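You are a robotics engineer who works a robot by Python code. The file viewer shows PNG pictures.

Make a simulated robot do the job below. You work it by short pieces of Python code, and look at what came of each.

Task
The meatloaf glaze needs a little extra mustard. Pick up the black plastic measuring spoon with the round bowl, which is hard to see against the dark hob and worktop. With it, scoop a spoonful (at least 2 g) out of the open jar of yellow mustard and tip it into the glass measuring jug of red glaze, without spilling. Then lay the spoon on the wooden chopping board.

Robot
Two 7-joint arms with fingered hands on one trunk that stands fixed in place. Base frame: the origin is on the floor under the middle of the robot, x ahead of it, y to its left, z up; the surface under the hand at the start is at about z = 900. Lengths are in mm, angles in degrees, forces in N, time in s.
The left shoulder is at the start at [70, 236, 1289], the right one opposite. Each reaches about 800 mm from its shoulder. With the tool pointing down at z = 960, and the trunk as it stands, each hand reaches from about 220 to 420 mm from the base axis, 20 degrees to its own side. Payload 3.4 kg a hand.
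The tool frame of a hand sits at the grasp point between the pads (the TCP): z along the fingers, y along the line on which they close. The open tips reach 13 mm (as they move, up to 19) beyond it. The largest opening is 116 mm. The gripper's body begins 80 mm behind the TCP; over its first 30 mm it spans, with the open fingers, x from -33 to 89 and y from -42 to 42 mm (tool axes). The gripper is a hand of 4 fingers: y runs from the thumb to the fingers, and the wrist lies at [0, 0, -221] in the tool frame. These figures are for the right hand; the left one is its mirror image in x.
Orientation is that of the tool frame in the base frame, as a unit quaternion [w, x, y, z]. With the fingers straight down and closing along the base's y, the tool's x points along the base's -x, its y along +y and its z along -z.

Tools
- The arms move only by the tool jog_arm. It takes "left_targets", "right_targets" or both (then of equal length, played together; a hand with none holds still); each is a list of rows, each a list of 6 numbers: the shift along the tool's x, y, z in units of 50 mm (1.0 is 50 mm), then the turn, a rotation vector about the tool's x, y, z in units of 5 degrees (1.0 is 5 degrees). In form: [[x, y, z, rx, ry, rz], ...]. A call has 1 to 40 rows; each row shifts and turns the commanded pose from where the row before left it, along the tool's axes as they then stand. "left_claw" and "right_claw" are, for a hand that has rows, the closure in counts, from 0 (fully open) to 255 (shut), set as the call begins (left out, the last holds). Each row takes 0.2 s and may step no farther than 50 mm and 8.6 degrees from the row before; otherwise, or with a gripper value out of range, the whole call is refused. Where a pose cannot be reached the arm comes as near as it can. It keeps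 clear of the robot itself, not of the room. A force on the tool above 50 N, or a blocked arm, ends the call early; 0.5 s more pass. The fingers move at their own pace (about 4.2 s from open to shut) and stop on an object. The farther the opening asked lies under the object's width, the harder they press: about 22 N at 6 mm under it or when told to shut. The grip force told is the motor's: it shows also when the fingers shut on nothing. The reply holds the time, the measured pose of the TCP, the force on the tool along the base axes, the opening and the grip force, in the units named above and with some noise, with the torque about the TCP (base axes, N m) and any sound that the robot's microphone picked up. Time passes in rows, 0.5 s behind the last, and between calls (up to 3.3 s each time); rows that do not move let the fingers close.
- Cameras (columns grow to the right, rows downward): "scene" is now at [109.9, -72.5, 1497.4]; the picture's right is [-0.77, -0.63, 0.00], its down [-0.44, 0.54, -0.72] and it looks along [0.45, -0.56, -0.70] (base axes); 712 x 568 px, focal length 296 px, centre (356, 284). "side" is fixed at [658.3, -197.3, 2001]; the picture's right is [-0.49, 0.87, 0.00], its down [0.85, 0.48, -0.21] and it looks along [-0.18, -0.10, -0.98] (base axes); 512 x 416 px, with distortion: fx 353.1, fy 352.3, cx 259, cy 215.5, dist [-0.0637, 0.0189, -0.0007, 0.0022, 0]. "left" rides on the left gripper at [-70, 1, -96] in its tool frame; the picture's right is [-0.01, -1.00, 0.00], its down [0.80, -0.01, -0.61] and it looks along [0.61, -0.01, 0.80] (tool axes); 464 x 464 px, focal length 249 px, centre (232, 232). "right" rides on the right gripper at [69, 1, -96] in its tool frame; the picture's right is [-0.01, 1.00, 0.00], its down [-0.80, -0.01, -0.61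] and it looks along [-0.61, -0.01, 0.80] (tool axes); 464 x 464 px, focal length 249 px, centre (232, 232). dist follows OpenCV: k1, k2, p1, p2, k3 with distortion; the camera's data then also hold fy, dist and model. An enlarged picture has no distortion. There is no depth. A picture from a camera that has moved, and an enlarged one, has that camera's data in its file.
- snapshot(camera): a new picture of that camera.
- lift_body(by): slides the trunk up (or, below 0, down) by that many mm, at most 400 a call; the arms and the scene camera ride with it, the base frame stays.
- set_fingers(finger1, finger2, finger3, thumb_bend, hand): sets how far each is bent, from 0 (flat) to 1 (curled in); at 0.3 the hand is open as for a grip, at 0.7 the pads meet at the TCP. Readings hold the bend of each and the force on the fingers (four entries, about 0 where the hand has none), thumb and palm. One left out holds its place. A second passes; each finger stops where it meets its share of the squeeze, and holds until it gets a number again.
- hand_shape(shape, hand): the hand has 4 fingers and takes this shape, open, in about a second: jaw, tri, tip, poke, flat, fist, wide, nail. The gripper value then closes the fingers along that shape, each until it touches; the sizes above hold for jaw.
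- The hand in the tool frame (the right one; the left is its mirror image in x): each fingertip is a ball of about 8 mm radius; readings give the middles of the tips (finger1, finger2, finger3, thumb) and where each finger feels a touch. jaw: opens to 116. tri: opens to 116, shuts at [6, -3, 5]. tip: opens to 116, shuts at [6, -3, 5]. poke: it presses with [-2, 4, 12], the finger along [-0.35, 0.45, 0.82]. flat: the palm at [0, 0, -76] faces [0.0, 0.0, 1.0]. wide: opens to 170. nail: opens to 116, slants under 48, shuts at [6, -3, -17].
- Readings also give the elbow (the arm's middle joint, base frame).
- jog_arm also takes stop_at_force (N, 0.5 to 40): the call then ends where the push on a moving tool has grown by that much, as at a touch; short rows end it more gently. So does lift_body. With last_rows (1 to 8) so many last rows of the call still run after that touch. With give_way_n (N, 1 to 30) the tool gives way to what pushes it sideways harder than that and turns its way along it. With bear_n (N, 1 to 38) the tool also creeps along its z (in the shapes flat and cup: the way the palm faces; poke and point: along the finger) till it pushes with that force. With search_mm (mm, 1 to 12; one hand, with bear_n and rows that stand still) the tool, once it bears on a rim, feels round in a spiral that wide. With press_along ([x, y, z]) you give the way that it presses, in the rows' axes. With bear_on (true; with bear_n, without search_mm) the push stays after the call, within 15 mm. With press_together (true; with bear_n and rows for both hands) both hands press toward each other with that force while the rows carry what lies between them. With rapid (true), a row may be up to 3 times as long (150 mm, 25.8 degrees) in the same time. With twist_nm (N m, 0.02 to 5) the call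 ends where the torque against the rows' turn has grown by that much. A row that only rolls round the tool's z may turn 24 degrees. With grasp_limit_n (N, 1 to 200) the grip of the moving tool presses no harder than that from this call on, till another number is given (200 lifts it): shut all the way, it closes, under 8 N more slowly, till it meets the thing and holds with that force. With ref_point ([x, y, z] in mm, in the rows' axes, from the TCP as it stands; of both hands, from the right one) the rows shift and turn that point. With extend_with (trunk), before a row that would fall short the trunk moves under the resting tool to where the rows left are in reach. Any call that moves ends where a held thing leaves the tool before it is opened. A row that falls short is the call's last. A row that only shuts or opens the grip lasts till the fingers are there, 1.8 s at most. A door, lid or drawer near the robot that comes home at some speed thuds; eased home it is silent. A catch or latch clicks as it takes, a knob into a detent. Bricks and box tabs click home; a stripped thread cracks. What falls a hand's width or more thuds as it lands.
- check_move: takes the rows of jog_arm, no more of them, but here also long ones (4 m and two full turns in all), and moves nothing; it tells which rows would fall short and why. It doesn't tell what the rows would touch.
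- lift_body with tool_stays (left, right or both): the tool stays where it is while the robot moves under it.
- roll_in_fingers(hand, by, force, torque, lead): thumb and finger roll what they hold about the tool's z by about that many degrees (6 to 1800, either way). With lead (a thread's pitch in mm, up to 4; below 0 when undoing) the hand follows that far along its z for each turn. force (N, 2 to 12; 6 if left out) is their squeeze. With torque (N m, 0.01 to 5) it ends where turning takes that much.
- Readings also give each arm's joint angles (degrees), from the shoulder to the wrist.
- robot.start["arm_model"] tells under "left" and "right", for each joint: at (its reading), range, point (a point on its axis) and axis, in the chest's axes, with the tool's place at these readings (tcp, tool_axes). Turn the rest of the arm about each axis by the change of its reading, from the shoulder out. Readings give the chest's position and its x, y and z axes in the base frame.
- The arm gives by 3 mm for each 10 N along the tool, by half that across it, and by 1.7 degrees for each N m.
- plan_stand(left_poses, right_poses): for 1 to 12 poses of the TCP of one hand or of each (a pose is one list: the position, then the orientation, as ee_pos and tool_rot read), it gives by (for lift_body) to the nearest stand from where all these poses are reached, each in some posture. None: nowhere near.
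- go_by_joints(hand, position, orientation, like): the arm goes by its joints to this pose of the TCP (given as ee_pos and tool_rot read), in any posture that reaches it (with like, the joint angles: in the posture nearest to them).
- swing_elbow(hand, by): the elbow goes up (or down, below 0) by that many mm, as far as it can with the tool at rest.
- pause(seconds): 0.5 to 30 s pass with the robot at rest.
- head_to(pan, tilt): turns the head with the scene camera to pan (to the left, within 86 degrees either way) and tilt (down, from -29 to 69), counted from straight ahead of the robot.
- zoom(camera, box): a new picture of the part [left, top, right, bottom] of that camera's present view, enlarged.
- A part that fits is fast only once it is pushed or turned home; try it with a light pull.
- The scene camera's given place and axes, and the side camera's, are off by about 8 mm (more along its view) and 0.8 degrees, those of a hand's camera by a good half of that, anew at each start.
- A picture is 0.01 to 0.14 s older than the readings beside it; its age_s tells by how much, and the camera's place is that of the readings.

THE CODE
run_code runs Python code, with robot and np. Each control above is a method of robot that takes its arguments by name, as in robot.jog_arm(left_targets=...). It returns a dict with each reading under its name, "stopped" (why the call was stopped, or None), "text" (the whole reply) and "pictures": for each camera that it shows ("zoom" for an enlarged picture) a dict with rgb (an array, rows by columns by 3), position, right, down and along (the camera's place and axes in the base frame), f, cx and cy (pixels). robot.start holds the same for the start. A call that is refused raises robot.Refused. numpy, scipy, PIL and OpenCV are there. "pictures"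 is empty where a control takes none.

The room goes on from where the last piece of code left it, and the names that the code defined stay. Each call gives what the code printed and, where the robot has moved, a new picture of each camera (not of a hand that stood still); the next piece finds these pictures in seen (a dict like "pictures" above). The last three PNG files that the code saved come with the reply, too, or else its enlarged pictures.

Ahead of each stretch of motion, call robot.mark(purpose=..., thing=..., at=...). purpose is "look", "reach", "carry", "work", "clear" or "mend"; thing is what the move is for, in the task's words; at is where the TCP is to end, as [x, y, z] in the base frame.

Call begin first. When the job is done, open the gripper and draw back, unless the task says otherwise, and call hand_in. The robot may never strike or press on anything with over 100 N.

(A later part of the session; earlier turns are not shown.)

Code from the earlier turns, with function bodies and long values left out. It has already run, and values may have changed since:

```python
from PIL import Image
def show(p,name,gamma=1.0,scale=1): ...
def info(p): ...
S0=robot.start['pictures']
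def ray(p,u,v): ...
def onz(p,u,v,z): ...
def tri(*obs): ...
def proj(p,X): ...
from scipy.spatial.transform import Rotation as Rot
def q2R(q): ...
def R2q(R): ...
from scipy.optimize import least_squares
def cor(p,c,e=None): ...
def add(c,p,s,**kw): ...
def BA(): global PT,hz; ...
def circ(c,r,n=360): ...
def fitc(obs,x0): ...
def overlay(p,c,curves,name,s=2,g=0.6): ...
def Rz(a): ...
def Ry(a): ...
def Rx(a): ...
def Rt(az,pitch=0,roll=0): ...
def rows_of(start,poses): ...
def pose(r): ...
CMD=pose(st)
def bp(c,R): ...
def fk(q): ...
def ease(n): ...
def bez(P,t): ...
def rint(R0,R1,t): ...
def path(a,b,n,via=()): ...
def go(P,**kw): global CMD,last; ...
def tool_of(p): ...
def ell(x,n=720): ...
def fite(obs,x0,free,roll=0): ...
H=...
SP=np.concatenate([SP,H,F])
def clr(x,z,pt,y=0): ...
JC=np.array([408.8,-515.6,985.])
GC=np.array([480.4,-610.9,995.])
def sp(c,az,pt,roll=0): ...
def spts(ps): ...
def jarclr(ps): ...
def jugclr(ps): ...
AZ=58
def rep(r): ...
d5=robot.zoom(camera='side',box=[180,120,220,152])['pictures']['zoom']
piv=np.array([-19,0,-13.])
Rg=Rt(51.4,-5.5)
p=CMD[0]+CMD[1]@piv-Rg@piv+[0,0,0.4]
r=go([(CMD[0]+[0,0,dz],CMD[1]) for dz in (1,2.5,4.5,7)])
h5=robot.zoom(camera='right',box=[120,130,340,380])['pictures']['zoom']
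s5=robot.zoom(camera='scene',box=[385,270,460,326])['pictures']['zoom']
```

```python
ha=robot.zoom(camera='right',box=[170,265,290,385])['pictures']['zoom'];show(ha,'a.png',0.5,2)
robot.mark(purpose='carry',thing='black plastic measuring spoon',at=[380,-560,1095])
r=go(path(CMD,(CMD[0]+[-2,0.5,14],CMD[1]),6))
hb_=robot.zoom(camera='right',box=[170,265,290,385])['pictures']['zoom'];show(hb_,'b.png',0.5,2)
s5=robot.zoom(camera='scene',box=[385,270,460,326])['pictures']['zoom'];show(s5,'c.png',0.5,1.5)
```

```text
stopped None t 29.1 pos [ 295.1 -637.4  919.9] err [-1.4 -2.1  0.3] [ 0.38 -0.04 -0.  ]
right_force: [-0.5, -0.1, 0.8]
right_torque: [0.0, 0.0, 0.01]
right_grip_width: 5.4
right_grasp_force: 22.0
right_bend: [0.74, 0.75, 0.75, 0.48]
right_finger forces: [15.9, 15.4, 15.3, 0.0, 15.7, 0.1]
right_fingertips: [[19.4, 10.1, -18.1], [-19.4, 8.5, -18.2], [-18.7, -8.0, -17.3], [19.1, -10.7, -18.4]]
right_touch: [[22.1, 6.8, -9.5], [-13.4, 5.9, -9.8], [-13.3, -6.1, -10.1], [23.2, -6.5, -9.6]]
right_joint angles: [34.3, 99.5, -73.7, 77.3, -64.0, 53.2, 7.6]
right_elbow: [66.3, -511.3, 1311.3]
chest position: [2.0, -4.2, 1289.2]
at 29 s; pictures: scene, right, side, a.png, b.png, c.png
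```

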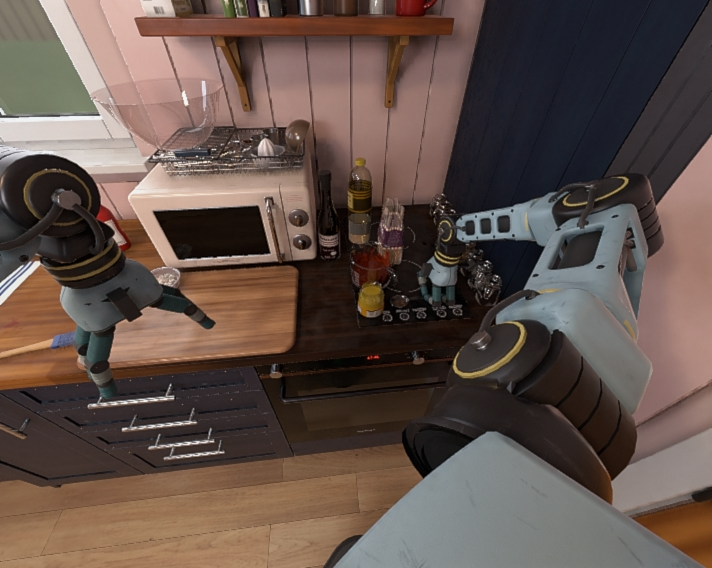

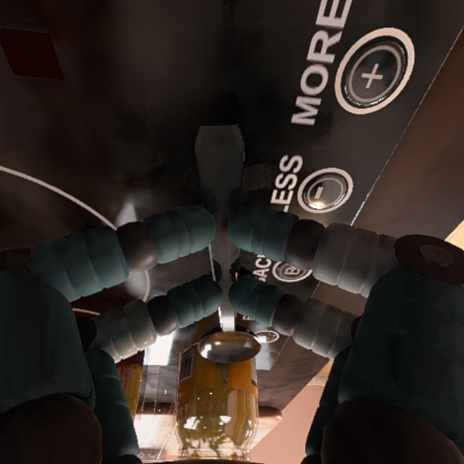

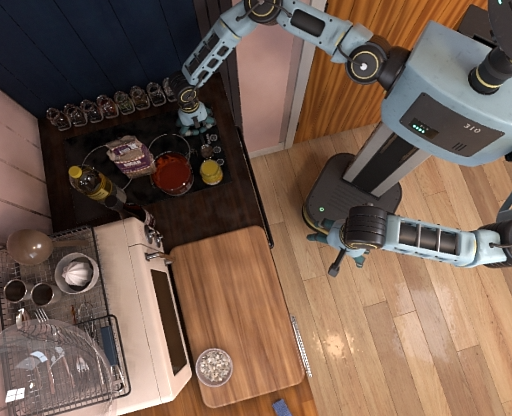

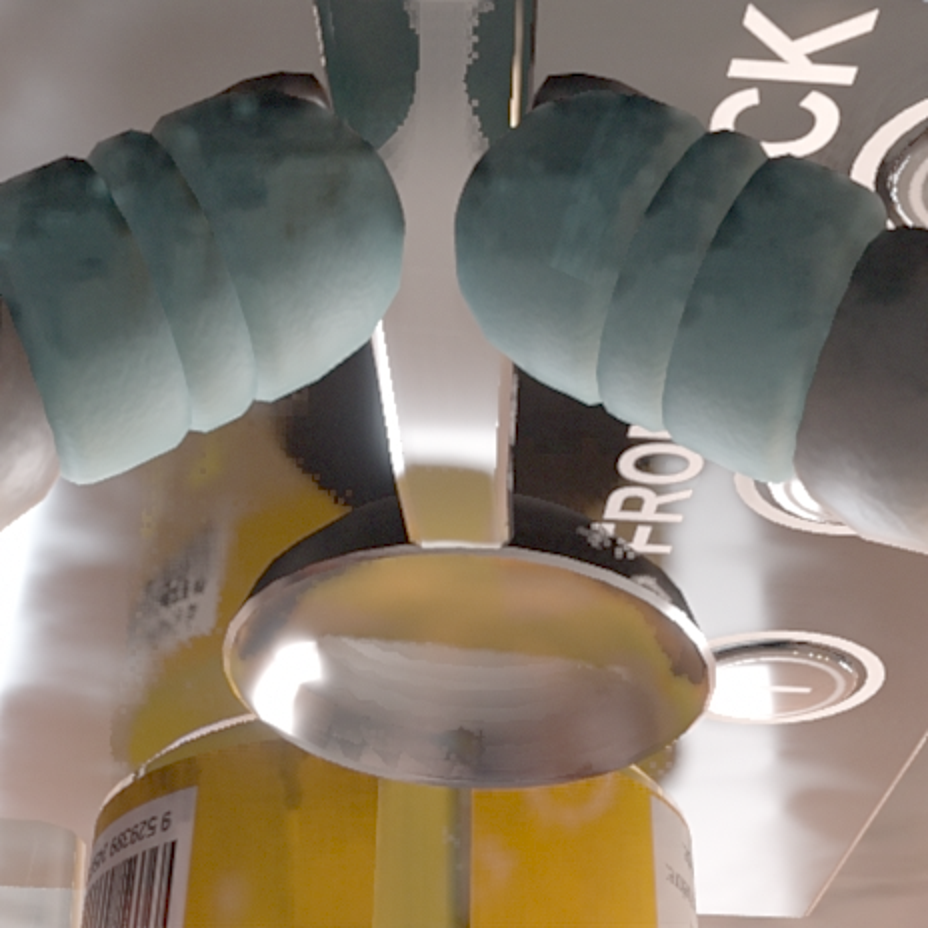

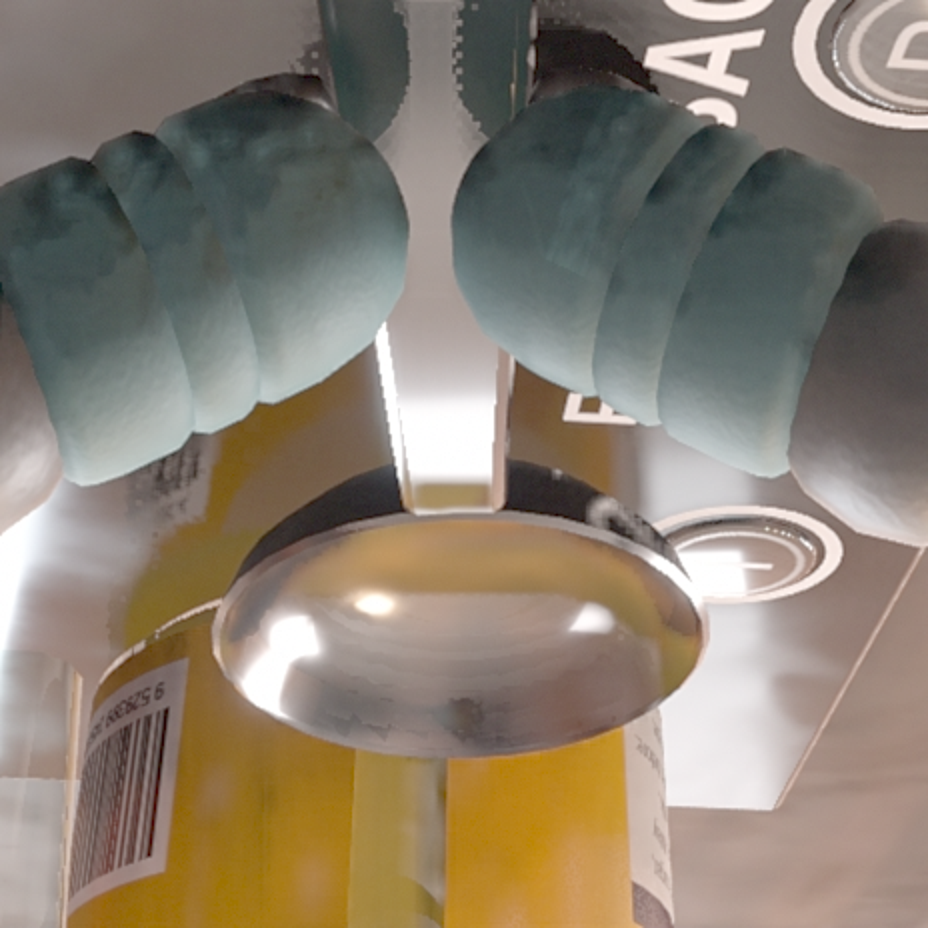

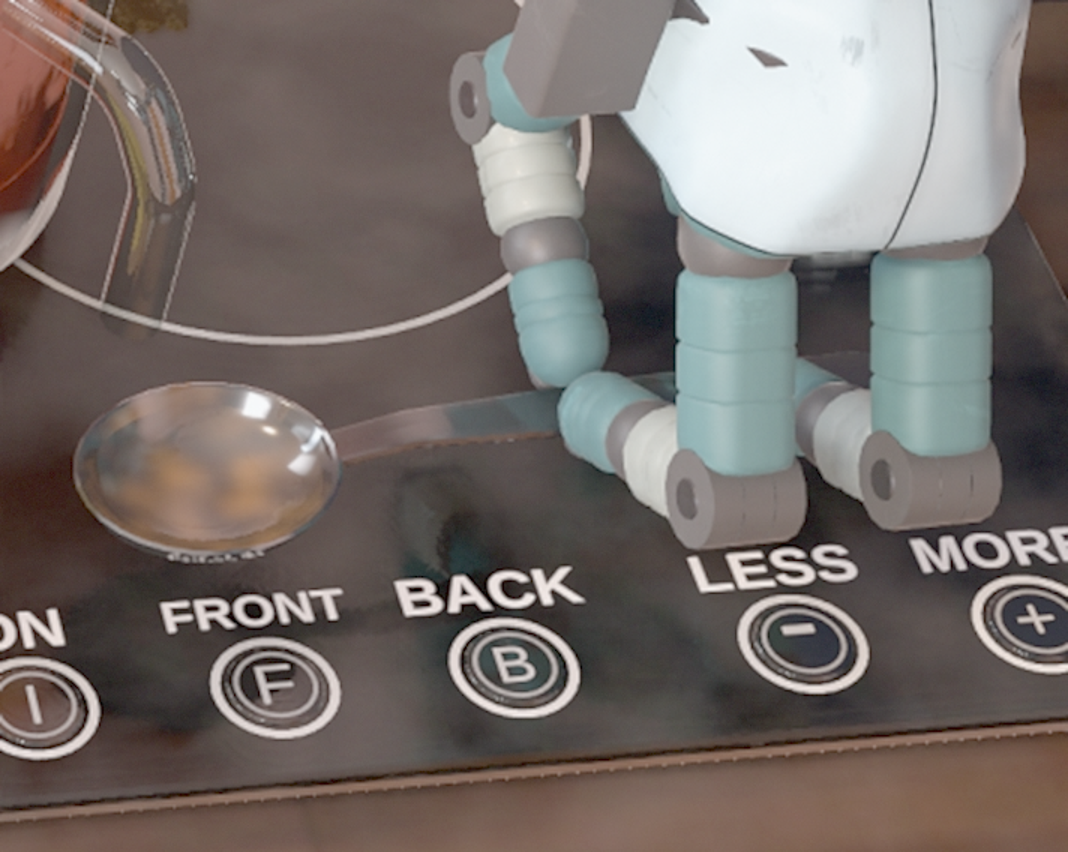

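```python
def tailshot():
    return robot.zoom(camera='right',box=[170,70,270,170])['pictures']['zoom']
t0=tailshot()
r=go([CMD],right_claw=255,grasp_limit_n=5)
t1=tailshot()
r=robot.pause(seconds=1.0);rep(r)
t2=tailshot()
Image.fromarray((255*(np.hstack([t['rgb'] for t in (t0,t1,t2)])/255.)**.45).astype(np.uint8)).save('a.png')
hb_=robot.zoom(camera='right',box=[170,265,290,385])['pictures']['zoom'];show(hb_,'b.png',0.5,2)
```

```text
stopped None t 29.9 pos [ 295.1 -637.5  920.2] err [-1.4 -2.2  0.6] [ 0.38 -0.04 -0.  ]
right_force: [-0.1, 0.0, 0.4]
right_mean force: [-0.09, 0.14, 0.22]
right_torque: [-0.05, 0.02, -0.01]
right_grip_width: 5.4
right_grasp_force: 6.3
right_bend: [0.74, 0.75, 0.74, 0.48]
right_finger forces: [5.8, 5.2, 5.5, 0.0, 5.3, 0.0]
right_fingertips: [[19.4, 10.1, -18.1], [-19.4, 8.5, -18.2], [-18.7, -8.0, -17.3], [19.1, -9.4, -18.3]]
right_touch: [[22.1, 5.9, -10.1], [-14.0, 6.4, -9.7], [-14.1, -6.5, -10.1], [22.3, -7.0, -10.3]]
right_joint angles: [34.3, 99.5, -73.7, 77.3, -64.0, 53.3, 7.7]
right_elbow: [64.9, -509.6, 1309.3]
chest position: [1.9, -4.2, 1289.2]
stopped None t 30.9 pos [ 295.1 -637.5  920.2] err [-1.4 -2.2  0.6] [ 0.38 -0.04 -0.  ]
right_force: [0.7, -0.7, 0.2]
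right_mean force: [0.07, -0.33, 0.0]
right_torque: [-0.02, 0.01, 0.0]
right_grip_width: 5.3
right_grasp_force: 4.7
right_bend: [0.74, 0.75, 0.74, 0.48]
right_finger forces: [3.3, 3.3, 3.2, 0.0, 3.2, 0.0]
right_fingertips: [[19.4, 10.1, -18.1], [-19.4, 8.5, -18.2], [-18.7, -8.0, -17.3], [18.7, -10.9, -17.9]]
right_touch: [[22.6, 5.5, -9.6], [-14.2, 5.8, -9.7], [-14.2, -6.0, -9.8], [22.9, -6.7, -10.5]]
right_joint angles: [34.3, 99.5, -73.7, 77.3, -64.0, 53.3, 7.7]
right_elbow: [64.9, -509.6, 1309.3]
chest position: [1.9, -4.2, 1289.2]
at 31 s; pictures: scene, side, a.png, b.png
```

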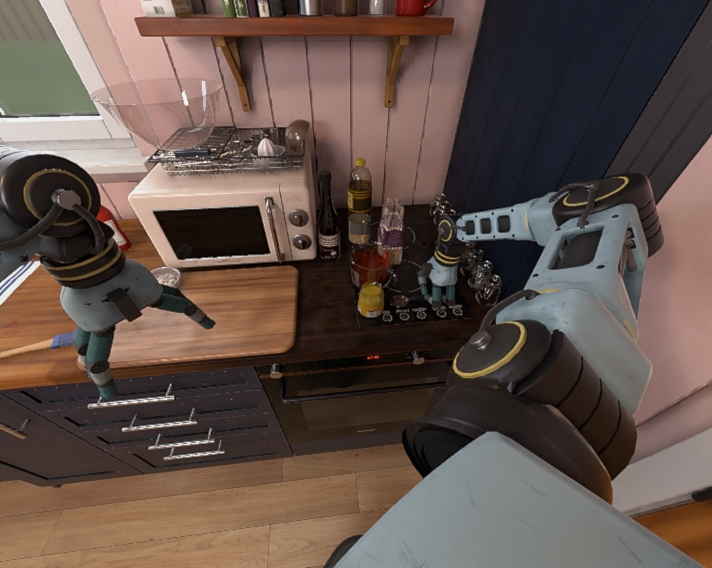

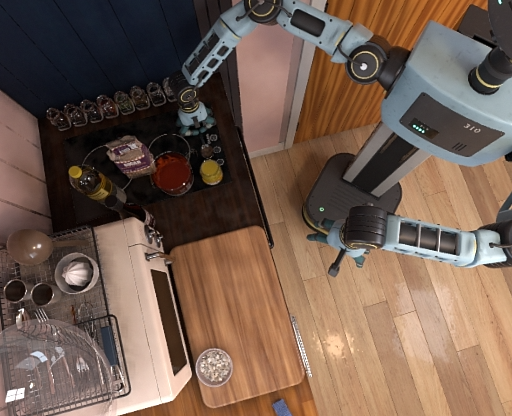

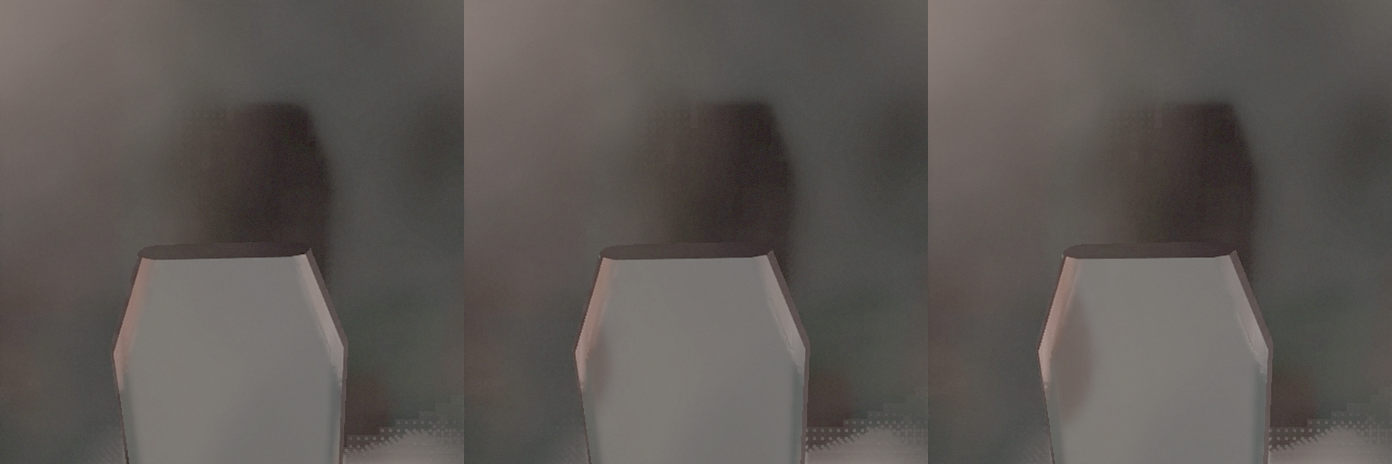

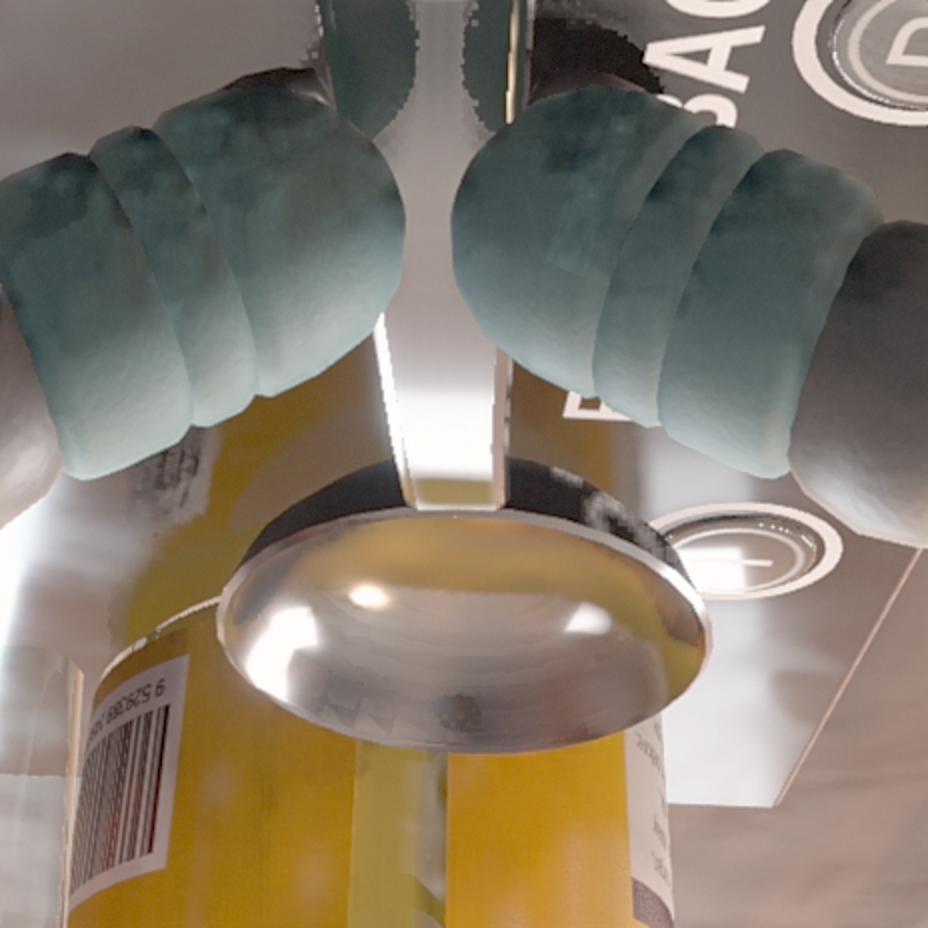

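```python
s6=robot.zoom(camera='scene',box=[380,275,440,323])['pictures']['zoom'];show(s6,'a.png',0.5,1.5)
d6=robot.zoom(camera='side',box=[185,135,230,171])['pictures']['zoom'];show(d6,'b.png',0.5,2)
print(tool_of(hb_)[0]-CMD[0])
```

```text
[ 1.38863424 -4.2412085  -1.67734934]
at 31 s; pictures: a.png, b.png
```

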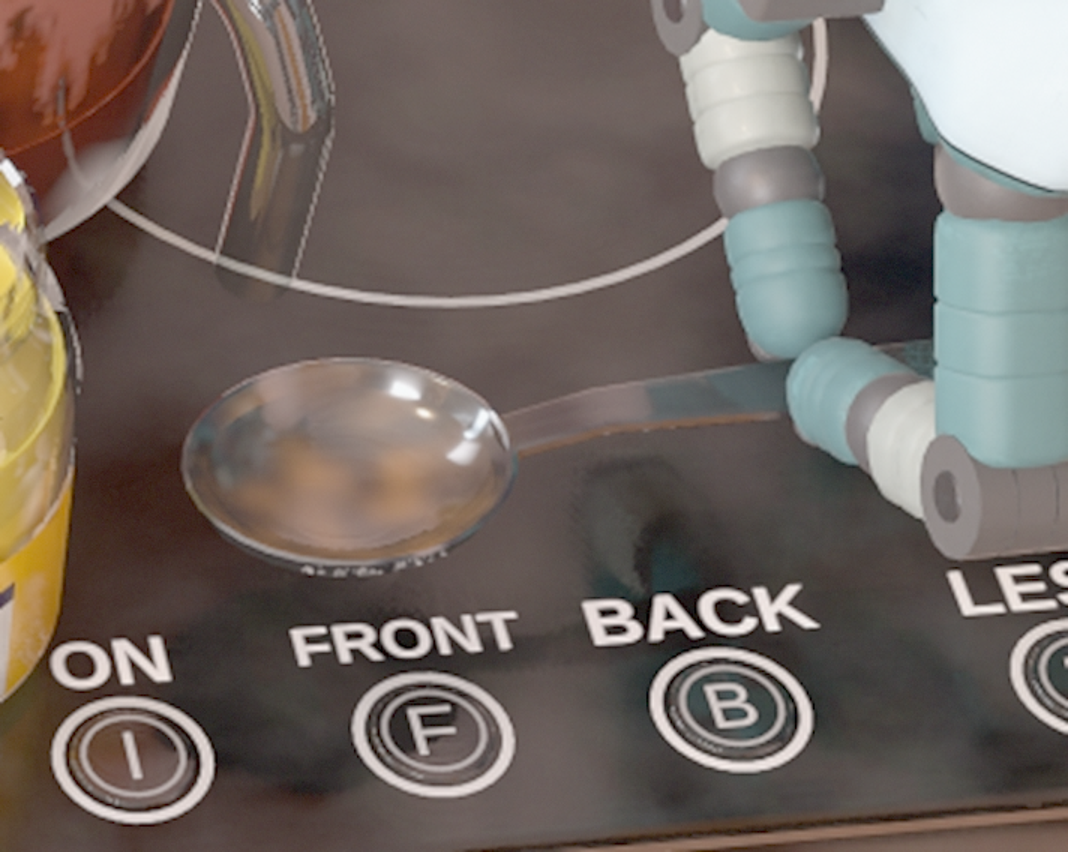

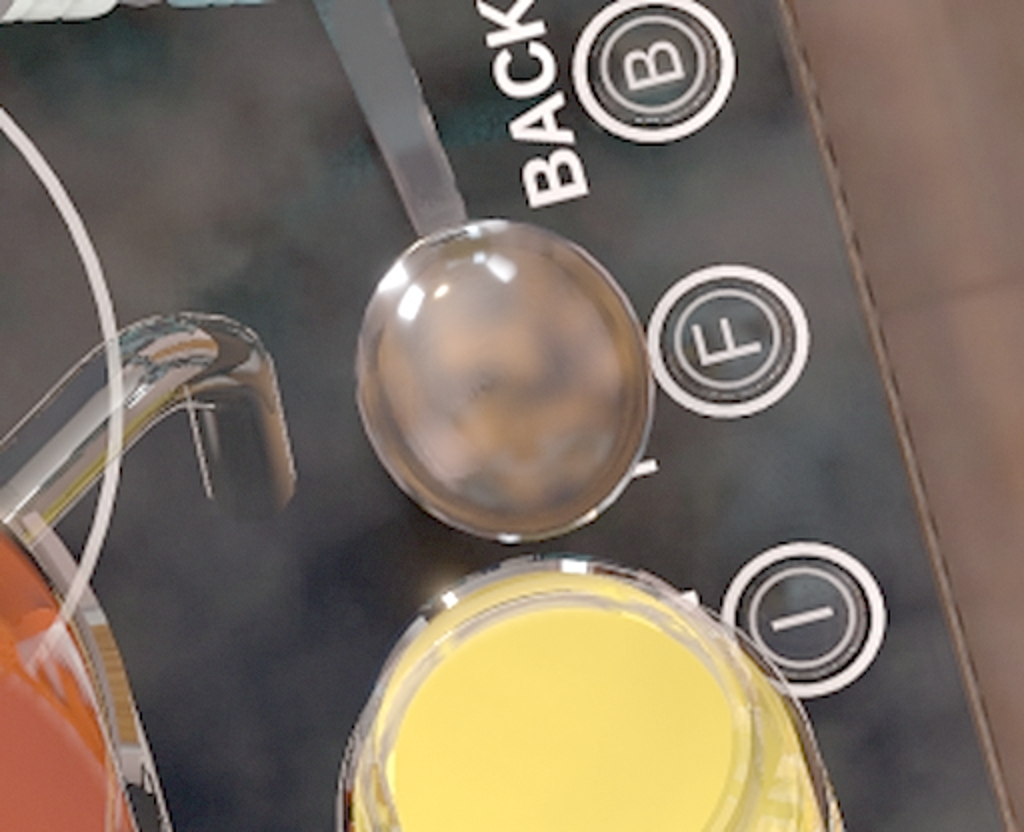

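```python
def sfix(p):
    q=dict(p)
    for k in('position','right','down','along'):q[k]=S0['scene'][k]
    return q
print([ (proj(cor(sfix(s6),'scene'),PT[k])*1.5).round() for k in('ON','F','B')],[ (proj(cor(s6,'scene'),PT[k])*1.5).round() for k in('ON','F','B')],'obs (133,760),(433,734),(731,709)')
def hfix(p,obs):
    def f(x):
        r=[]
        for pp_,s,k,uv in obs:
            q=dict(pp_);q['position']=np.array(pp_['position'])+x;q=cor(q,'right')
            r+=list((proj(q,PT[k])-np.array(uv)/s)/q['f']*np.linalg.norm(PT[k]-q['position']))
        return np.r_[r,x*.05]
    s=least_squares(f,np.zeros(3));print('fix',s.x.round(2),s.fun.round(2));return s.x
hf=robot.snapshot(camera='right')['pictures']['right']
dx=hfix(hb_,[(hb_,2,'ON',(742,552)),(hb_,2,'corner',(775,804)),(hf,1,'LESS',(325,190)),(hf,1,'MORE',(372,75))])
hq=dict(hb_);hq['position']=np.array(hb_['position'])+dx
bo=[('right',hq,2,[(217,620),(712,635),(465,750),(455,509),(290,712),(640,715),(300,537),(620,543)]),
('scene',sfix(s6),1.5,[(182,465),(515,462),(350,357),(350,565),(235,387),(465,388),(230,535),(465,537)]),
('side',d6,2,[(357,375),(655,385),(490,219),(520,542),(395,265),(605,265),(400,495),(615,497)])]
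B2=fite(bo,[355,-570,932,25.15,20.93,51.6,0],[0,1,2,6]);print(B2)
print(fite(bo[:1],[355,-570,932,25.15,20.93,51.6,0],[0,1,2,6]))
pT,RT=tool_of(hq);OFF=pT-CMD[0];bt=RT.T@(B2[0][:3]-pT);print(OFF,bt)
RS=RT.T@Rz(51.6)@Ry(B2[0][6])
F=[[x,sg*(9+k*.9),7+k*.44,8.5+k*.04] for x in(-72,-110) for sg in(-1,1) for k in range(0,60,5)]
SP=np.concatenate([SP[SP[:,3]==0],F])
b0=CMD[0]+OFF+CMD[1]@bt
P=[]
for t in ease(18):
    c=bez([b0,b0+[-10,3,60],b0+[-4,14,120],JC+[0,0,33]],t)
    w=np.clip((t-.02)/.98,0,1);w=0.6*w+0.4*w*w*(3-2*w)
    R=rint(CMD[1],sp(c,AZ,66)[1],w)
    P.append((c-R@bt-OFF,R))
print([(float(jarclr(p)),float(jugclr(p))) for p in P]);print(np.abs(rows_of(CMD,P)).max(0))
print(robot.check_move(right_targets=rows_of(CMD,P+[sp(JC+[0,0,-42],AZ,68),sp(JC+[0,0,25],AZ,0),sp(GC+[0,0,25],AZ,0)]))['text'])
```

```text
[array([135., 755.]), array([437., 731.]), array([735., 705.])] [array([133., 758.]), array([434., 734.]), array([732., 708.])] obs (133,760),(433,734),(731,709)
fix [ 0.77  2.18 -0.48] [-1.4  -0.23  0.93 -0.32 -0.32  0.84  0.6  -0.21  0.04  0.11 -0.02]
(array([ 3.5375e+02, -5.6685e+02,  9.3075e+02,  2.5150e+01,  2.0930e+01,
        5.1600e+01,  5.1000e-01]), array([ 0.1, -0.2,  0.1,  0.1,  0. , -0.4,  0.2, -0.7, -0.1, -0.3, -0.2,
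       -0.3, -0.5, -0.5, -0. , -0.1, -0.4,  0.1,  0.2, -0.4, -0.4,  0.8,
        0.7, -0.6]))
(array([ 3.5471e+02, -5.6615e+02,  9.3032e+02,  2.5150e+01,  2.0930e+01,
        5.1600e+01,  4.0000e-01]), array([-0. ,  0.2,  0.1,  0.2, -0.1, -0.1,  0.1, -0.4]))
[ 2.15484243 -2.0594013  -2.16184408] [-90.30015447   1.04039293  -4.43876273]
[(16.7, 11.9), (17.1, 11.8), (17.6, 11.5), (18.0, 11.1), (18.1, 10.6), (19.7, 13.0), (23.6, 19.9), (21.8, 28.4), (21.3, 36.8), (21.7, 44.5), (21.7, 51.1), (21.1, 51.2), (20.5, 49.0), (19.9, 46.4), (19.6, 43.9), (19.0, 42.0), (17.3, 40.8), (16.3, 40.4)]
[0.13523937 0.08759411 0.43301895 0.07275904 1.3217053  0.12365177]
right hand would fall short: row 21 (row 21: the arm is stretched; short by 7.0 mm and 0.0 degrees; no clear posture reaches the last pose from here; it does with the tool turned by [-8.0, -13.0, -2.0] degrees about the base axes; with extend_with the robot looks for a place from which the rows are in reach)
right fingertips at the last pose, as now bent (base frame): [[411.0, -698.0, 1023.0], [432.0, -667.0, 1027.0], [447.0, -677.0, 1028.0], [429.0, -710.0, 1023.0]]
at 31 s; pictures: scene, side
```

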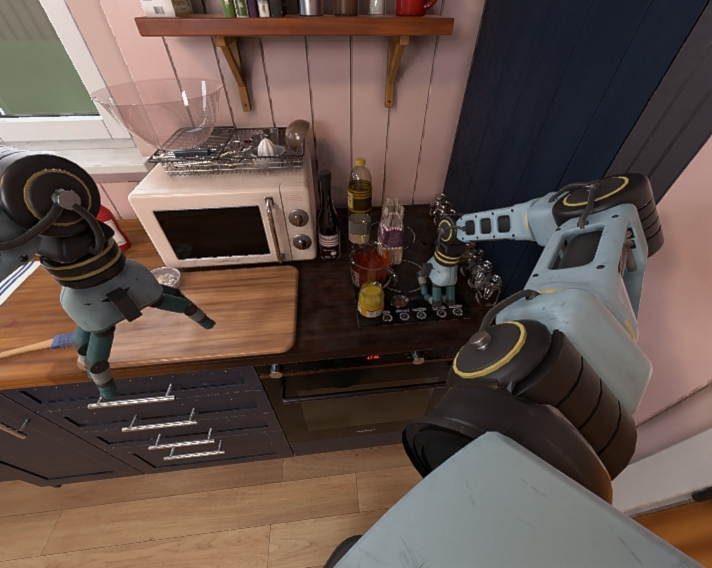

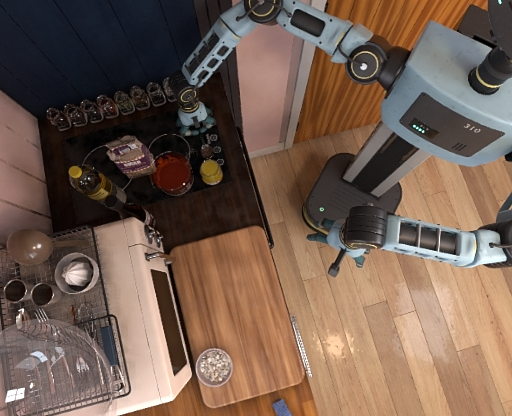

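```python
robot.mark(purpose='carry',thing='black plastic measuring spoon',at=[float(x) for x in P[-1][0].round()])
r=go(P,right_claw=255,grasp_limit_n=9)
def shots():
    global H,S,Dd
    H=robot.zoom(camera='right',box=[170,300,290,420])['pictures']['zoom']
    S=robot.zoom(camera='scene',box=[335,255,410,315])['pictures']['zoom']
    Dd=robot.zoom(camera='side',box=[185,143,235,184])['pictures']['zoom']
    p,R=CMD;E=np.stack([25.15*np.cos(tt),20.93*np.sin(tt),0*tt],1)
    cur=[circ(JC,26,40),(E@RS.T+bt)@R.T+p+OFF]
    overlay(H,'right',cur,'a.png');overlay(S,'scene',cur,'b.png',1.5);overlay(Dd,'side',cur,'c.png')
    print(tool_of(H)[0]-CMD[0],OFF)
tt=np.linspace(0,2*np.pi,40,endpoint=False)
shots()
```

```text
stopped None t 35.8 pos [ 380.  -556.2 1094.6] err [-1.1 -0.6 -1.4] [ 0.12 -0.18  0.03]
right_force: [-0.2, 0.9, 0.5]
right_torque: [-0.04, 0.01, -0.01]
right_grip_width: 5.4
right_grasp_force: 9.1
right_bend: [0.74, 0.75, 0.74, 0.48]
right_finger forces: [6.5, 5.7, 6.1, 0.1, 6.1, 0.0]
right_fingertips: [[19.4, 10.1, -18.1], [-19.4, 8.5, -18.2], [-18.7, -8.0, -17.3], [19.2, -9.8, -18.1]]
right_touch: [[21.7, 6.3, -10.9], [-14.0, 5.8, -10.6], [-14.3, -6.0, -9.6], [23.0, -7.5, -10.3]]
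right_joint angles: [-50.0, 133.9, 13.8, 91.8, -93.6, 98.4, 58.3]
right_elbow: [238.1, -427.9, 1393.1]
chest position: [3.7, -2.7, 1288.5]
[ 0.5299665  -3.09113398 -1.83430603] [ 2.15484243 -2.0594013  -2.16184408]
at 36 s; pictures: scene, right, side, a.png, b.png, c.png
```

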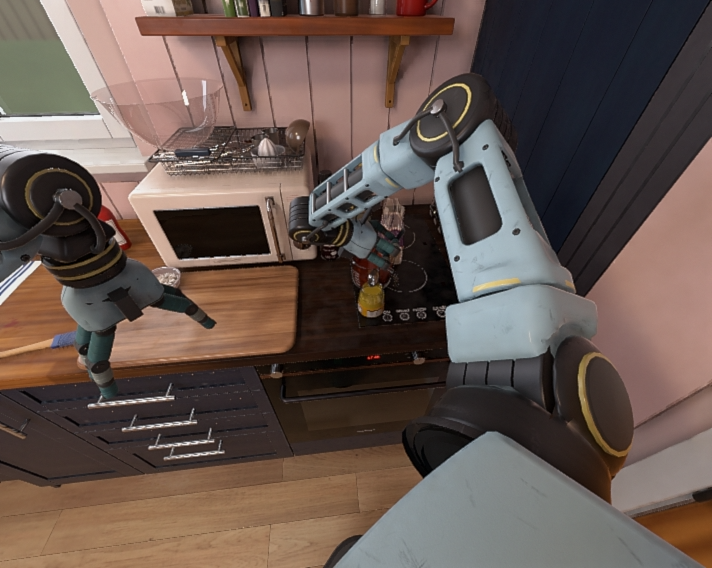

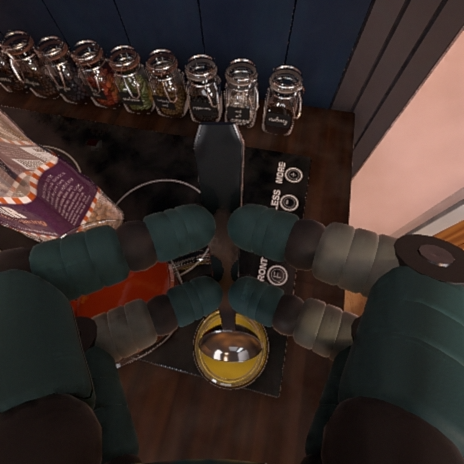

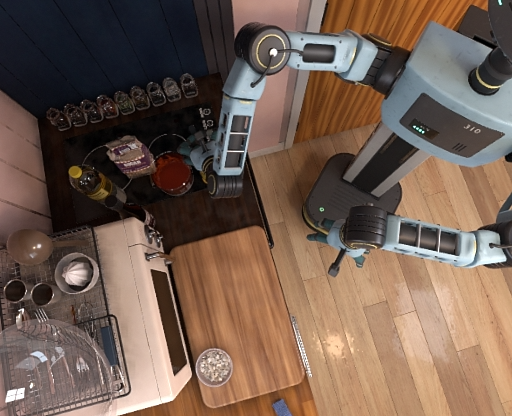

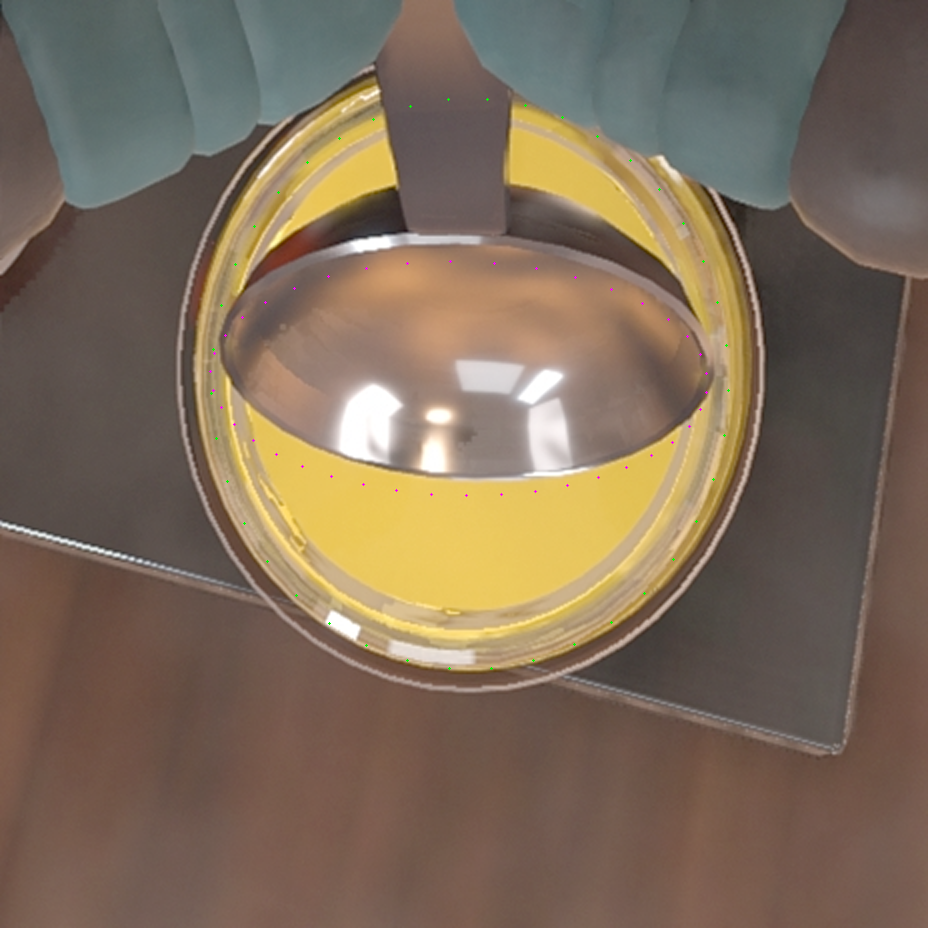

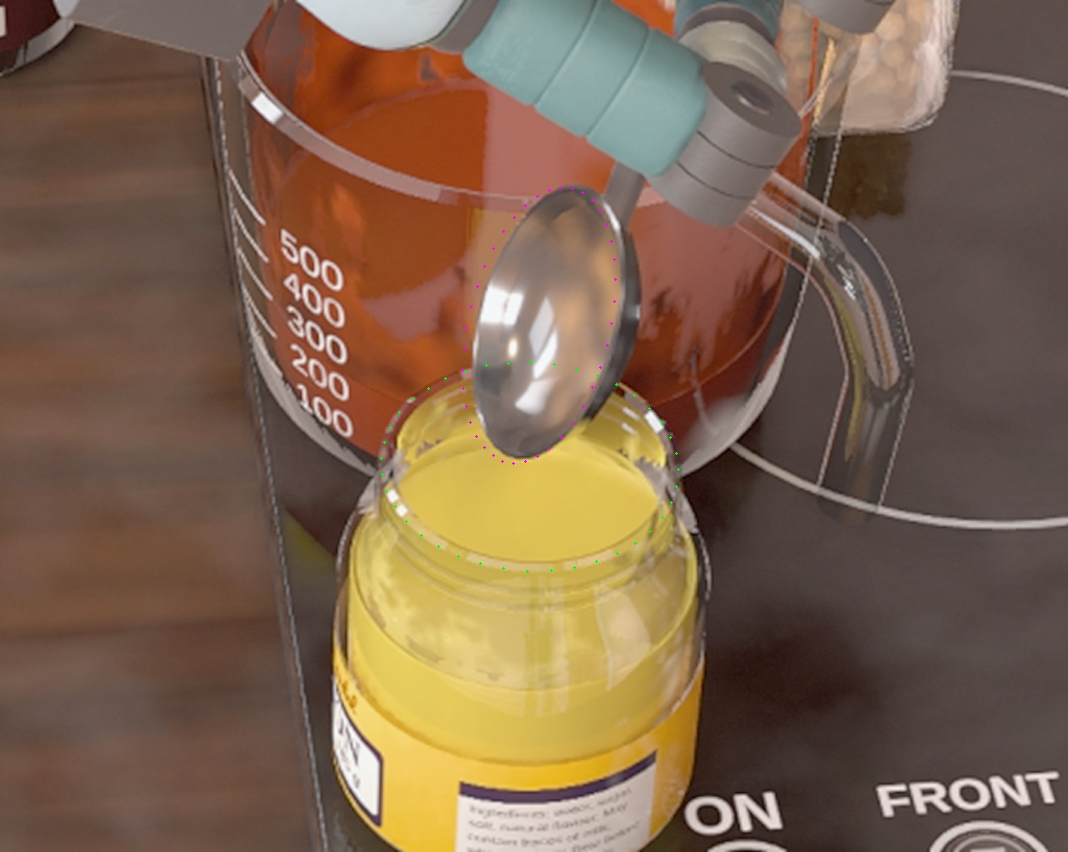

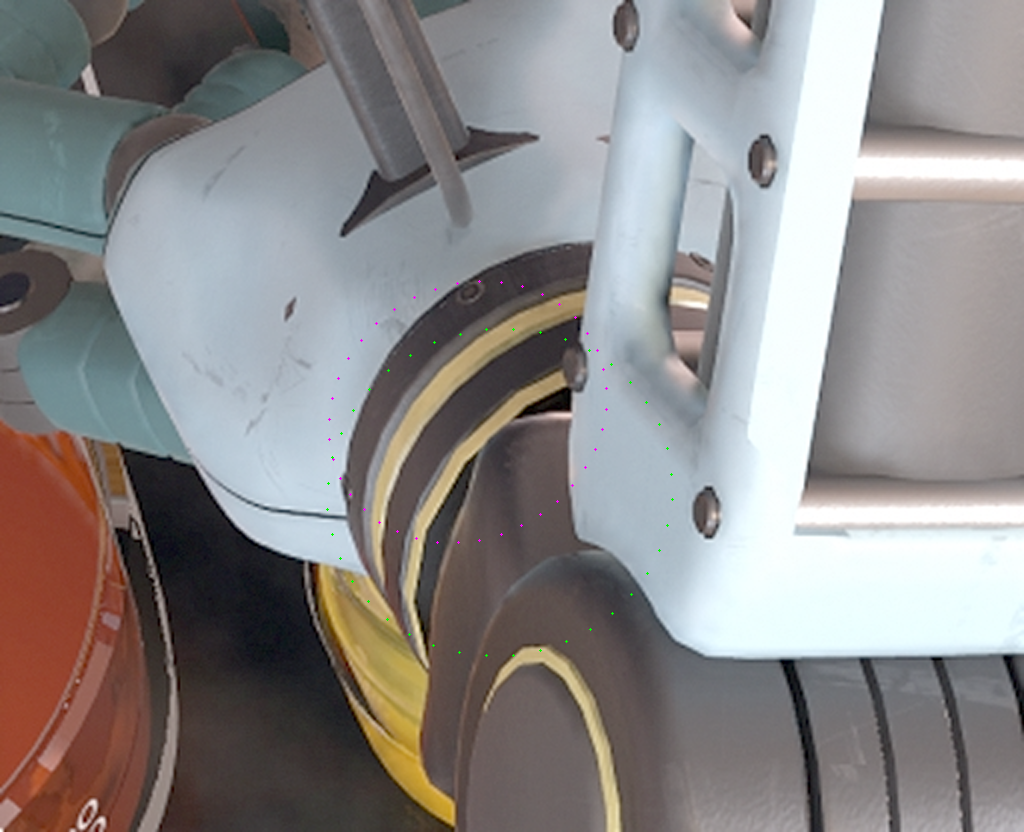

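```python
bo=[('right',H,2,[(220,345),(715,365),(455,234),(470,479),(300,437),(640,446),(300,263),(620,268)])]
B3=fite(bo,[*JC[:2],1018,25.15,20.93,AZ,66],[0,1,2,6]);print(B3)
print(fite(bo+[('scene',S,1.5,[(570,185),(475,355),(522,458),(629,280),(500,255),(590,395)])],[*JC[:2],1018,25.15,20.93,AZ,66],[0,1,2,6]))
J3=fite([('right',H,2,[(178,370),(765,365),(470,692),(270,610),(680,600),(230,185),(730,220)])],[*JC[:2],960,33.5,33.5,0,0],[0,1,3,4]);print(J3)
J4=fite([('right',H,2,[(430,655),(343,626),(217,375),(719,368)])],[*JC[:2],985,25,25,0,0],[0,1]);print(J4)
pT,RT=tool_of(H);print(RT.T@(B3[0][:3]-pT),bt)
print(Rz(AZ).T@(B3[0][:3]-JC),Rz(AZ).T@(J3[0][:3]-JC),Rz(AZ).T@(J4[0][:3]-JC))
xs=np.arange(-10,18,.5)
print('     ',*['%14d'%p for p in range(35,75,5)])
for z in (-10,-14,-18,-22,-26,-30,-34,-38,-42,-46,-50):
    row=[]
    for pt in range(35,75,5):
        c=np.array([clr(x,z,pt) for x in xs]);ok=xs[c>=2.3];row.append('%3.1f[%4.0f,%4.0f]'%(c.max(),ok.min(),ok.max()) if len(ok) else ' '*14)
    print('%4d '%z,*row)
```

```text
(array([ 407.33, -516.56, 1016.43,   25.15,   20.93,   58.  ,   65.32]), array([ 0.3,  0.2,  0.1,  0.3, -0.7,  0.1,  0.2, -0.6]))
(array([ 407.22, -516.66, 1019.45,   25.15,   20.93,   58.  ,   65.82]), array([-0.1, -0.2,  0.2,  0.5, -0.9, -0. ,  0.1, -0.6, -0.6, -0.4,  0.2,
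        0.4, -0.6, -1.8]))
(array([ 409.  , -516.25,  960.  ,   33.09,   33.11,    0.  ,    0.  ]), array([-0.1,  0. , -0.2,  0.1,  0.1,  0. , -0. ]))
(array([ 409.1 , -515.43,  985.  ,   25.  ,   25.  ,    0.  ,    0.  ]), array([-0.1,  0.2,  0.2,  0.3]))
[-92.02234799   1.15010289  -3.30459386] [-90.30015447   1.04039293  -4.43876273]
[-1.59310749  0.73790821 31.43      ] [ -0.44524741  -0.51405714 -25.        ] [ 0.30314396 -0.16432815  0.        ]
                  35             40             45             50             55             60             65             70
 -10  2.6[   0,   2] 2.7[  -0,   2] 2.7[  -2,   2] 2.7[  -2,   2] 2.7[  -2,   3] 2.7[  -3,   3] 2.7[  -3,   4] 2.7[  -4,   4]
 -14  2.3[   5,   5] 2.8[   2,   5] 2.8[  -2,   5] 2.8[  -2,   5] 2.9[  -2,   5] 2.9[  -3,   5] 2.9[  -3,   5] 2.9[  -4,   5]
 -18                 3.5[   5,   9] 3.4[   2,  10] 3.4[  -2,  10] 3.4[  -2,  10] 3.4[  -3,  10] 3.4[  -3,   9] 3.4[  -4,   8]
 -22                                4.8[   4,  10] 4.6[   1,  12] 4.4[  -2,  14] 4.3[  -4,  14] 4.3[  -4,  13] 4.3[  -5,  12]
 -26                                3.2[   9,  10] 5.8[   4,  12] 6.1[   0,  14] 5.9[  -3,  16] 5.7[  -6,  16] 5.6[  -6,  16]
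 -30                                               4.3[   8,  12] 6.7[   3,  14] 7.9[  -2,  16] 7.6[  -4,  16] 7.4[  -8,  18]
 -34                                               2.7[  12,  12] 5.5[   6,  14] 7.7[   2,  16] 9.1[  -3,  16] 9.4[  -6,  18]
 -38                                                              4.3[  10,  14] 6.7[   4,  16] 8.5[  -0,  16] 9.7[  -5,  18]
 -42                                                              2.9[  13,  14] 5.7[   7,  16] 7.8[   2,  16] 9.2[  -3,  18]
 -46                                                                             4.7[  10,  16] 5.8[   4,  16] 5.2[  -1,  18]
 -50                                                                             2.6[  12,  16]
at 36 s; pictures: none, as the robot has not moved
```

```python
OFF=OFF+Rz(AZ)@[-1.6,0.9,0]
from scipy.interpolate import PchipInterpolator
def jarpath(K):
    K=np.array(K,float);f=PchipInterpolator(K[:,0],K[:,1:])
    return [sp(JC+Rz(AZ)@[x,0,z],AZ,pt) for x,z,pt in f(np.arange(1,K[-1,0]+1))]
P=jarpath([(0,-1.6,33,66),(4,0,17,66),(8,0,0,66),(11,0,-13,66),(14,-1,-26,66),(17,1.5,-37,65.5),(19,6,-43,63.5),(21,11,-45,61)])
print([float(jarclr(p)) for p in P])
robot.mark(purpose='work',thing='yellow mustard',at=[float(x) for x in P[-1][0].round()])
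r=go(P,stop_at_force=2.5)
def shots(hbox=[160,280,300,420],sbox=[335,265,410,325]):
    global H,S
    H=robot.zoom(camera='right',box=hbox)['pictures']['zoom']
    S=robot.zoom(camera='scene',box=sbox)['pictures']['zoom']
    p,R=CMD;E=np.stack([25.15*np.cos(tt),20.93*np.sin(tt),0*tt],1)
    cur=[np.r_[circ(JC,26,40),circ(GC,62,60)],(E@RS.T+bt)@R.T+p+OFF]
    overlay(H,'right',cur,'a.png',g=.8);overlay(S,'scene',cur,'b.png',1.5)
    print(tool_of(H)[0]-CMD[0],OFF)
shots()
```

```text
[14.0, 11.2, 8.7, 6.6, 5.0, 3.9, 3.1, 2.7, 2.7, 2.7, 2.7, 3.2, 3.7, 4.7, 6.4, 5.8, 5.1, 4.5, 4.3, 4.5, 5.0]
stopped None t 40.5 pos [ 384.8 -550.9 1012.2] err [-0.3 -0.1 -1.2] [-0.01  0.25 -0.02]
right_force: [0.3, -0.7, -0.6]
right_torque: [-0.01, -0.01, -0.04]
right_grip_width: 5.6
right_grasp_force: 8.9
right_bend: [0.74, 0.75, 0.75, 0.48]
right_finger forces: [6.8, 6.2, 6.3, 0.1, 6.5, 0.0]
right_fingertips: [[19.4, 10.1, -18.1], [-19.4, 8.5, -18.2], [-18.7, -8.0, -17.3], [19.6, -10.6, -18.7]]
right_touch: [[22.2, 6.6, -9.8], [-13.6, 5.6, -9.6], [-13.7, -6.4, -10.3], [22.4, -7.0, -10.7]]
right_joint angles: [-63.2, 134.9, 17.3, 86.1, -92.3, 88.5, 62.2]
right_elbow: [259.1, -424.9, 1353.9]
chest position: [3.7, -2.7, 1288.5]
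[ 2.40430555 -3.49548606 -0.66918318] [ 0.54372832 -2.93935091 -2.16184408]
at 40 s; pictures: scene, right, side, a.png, b.png
```

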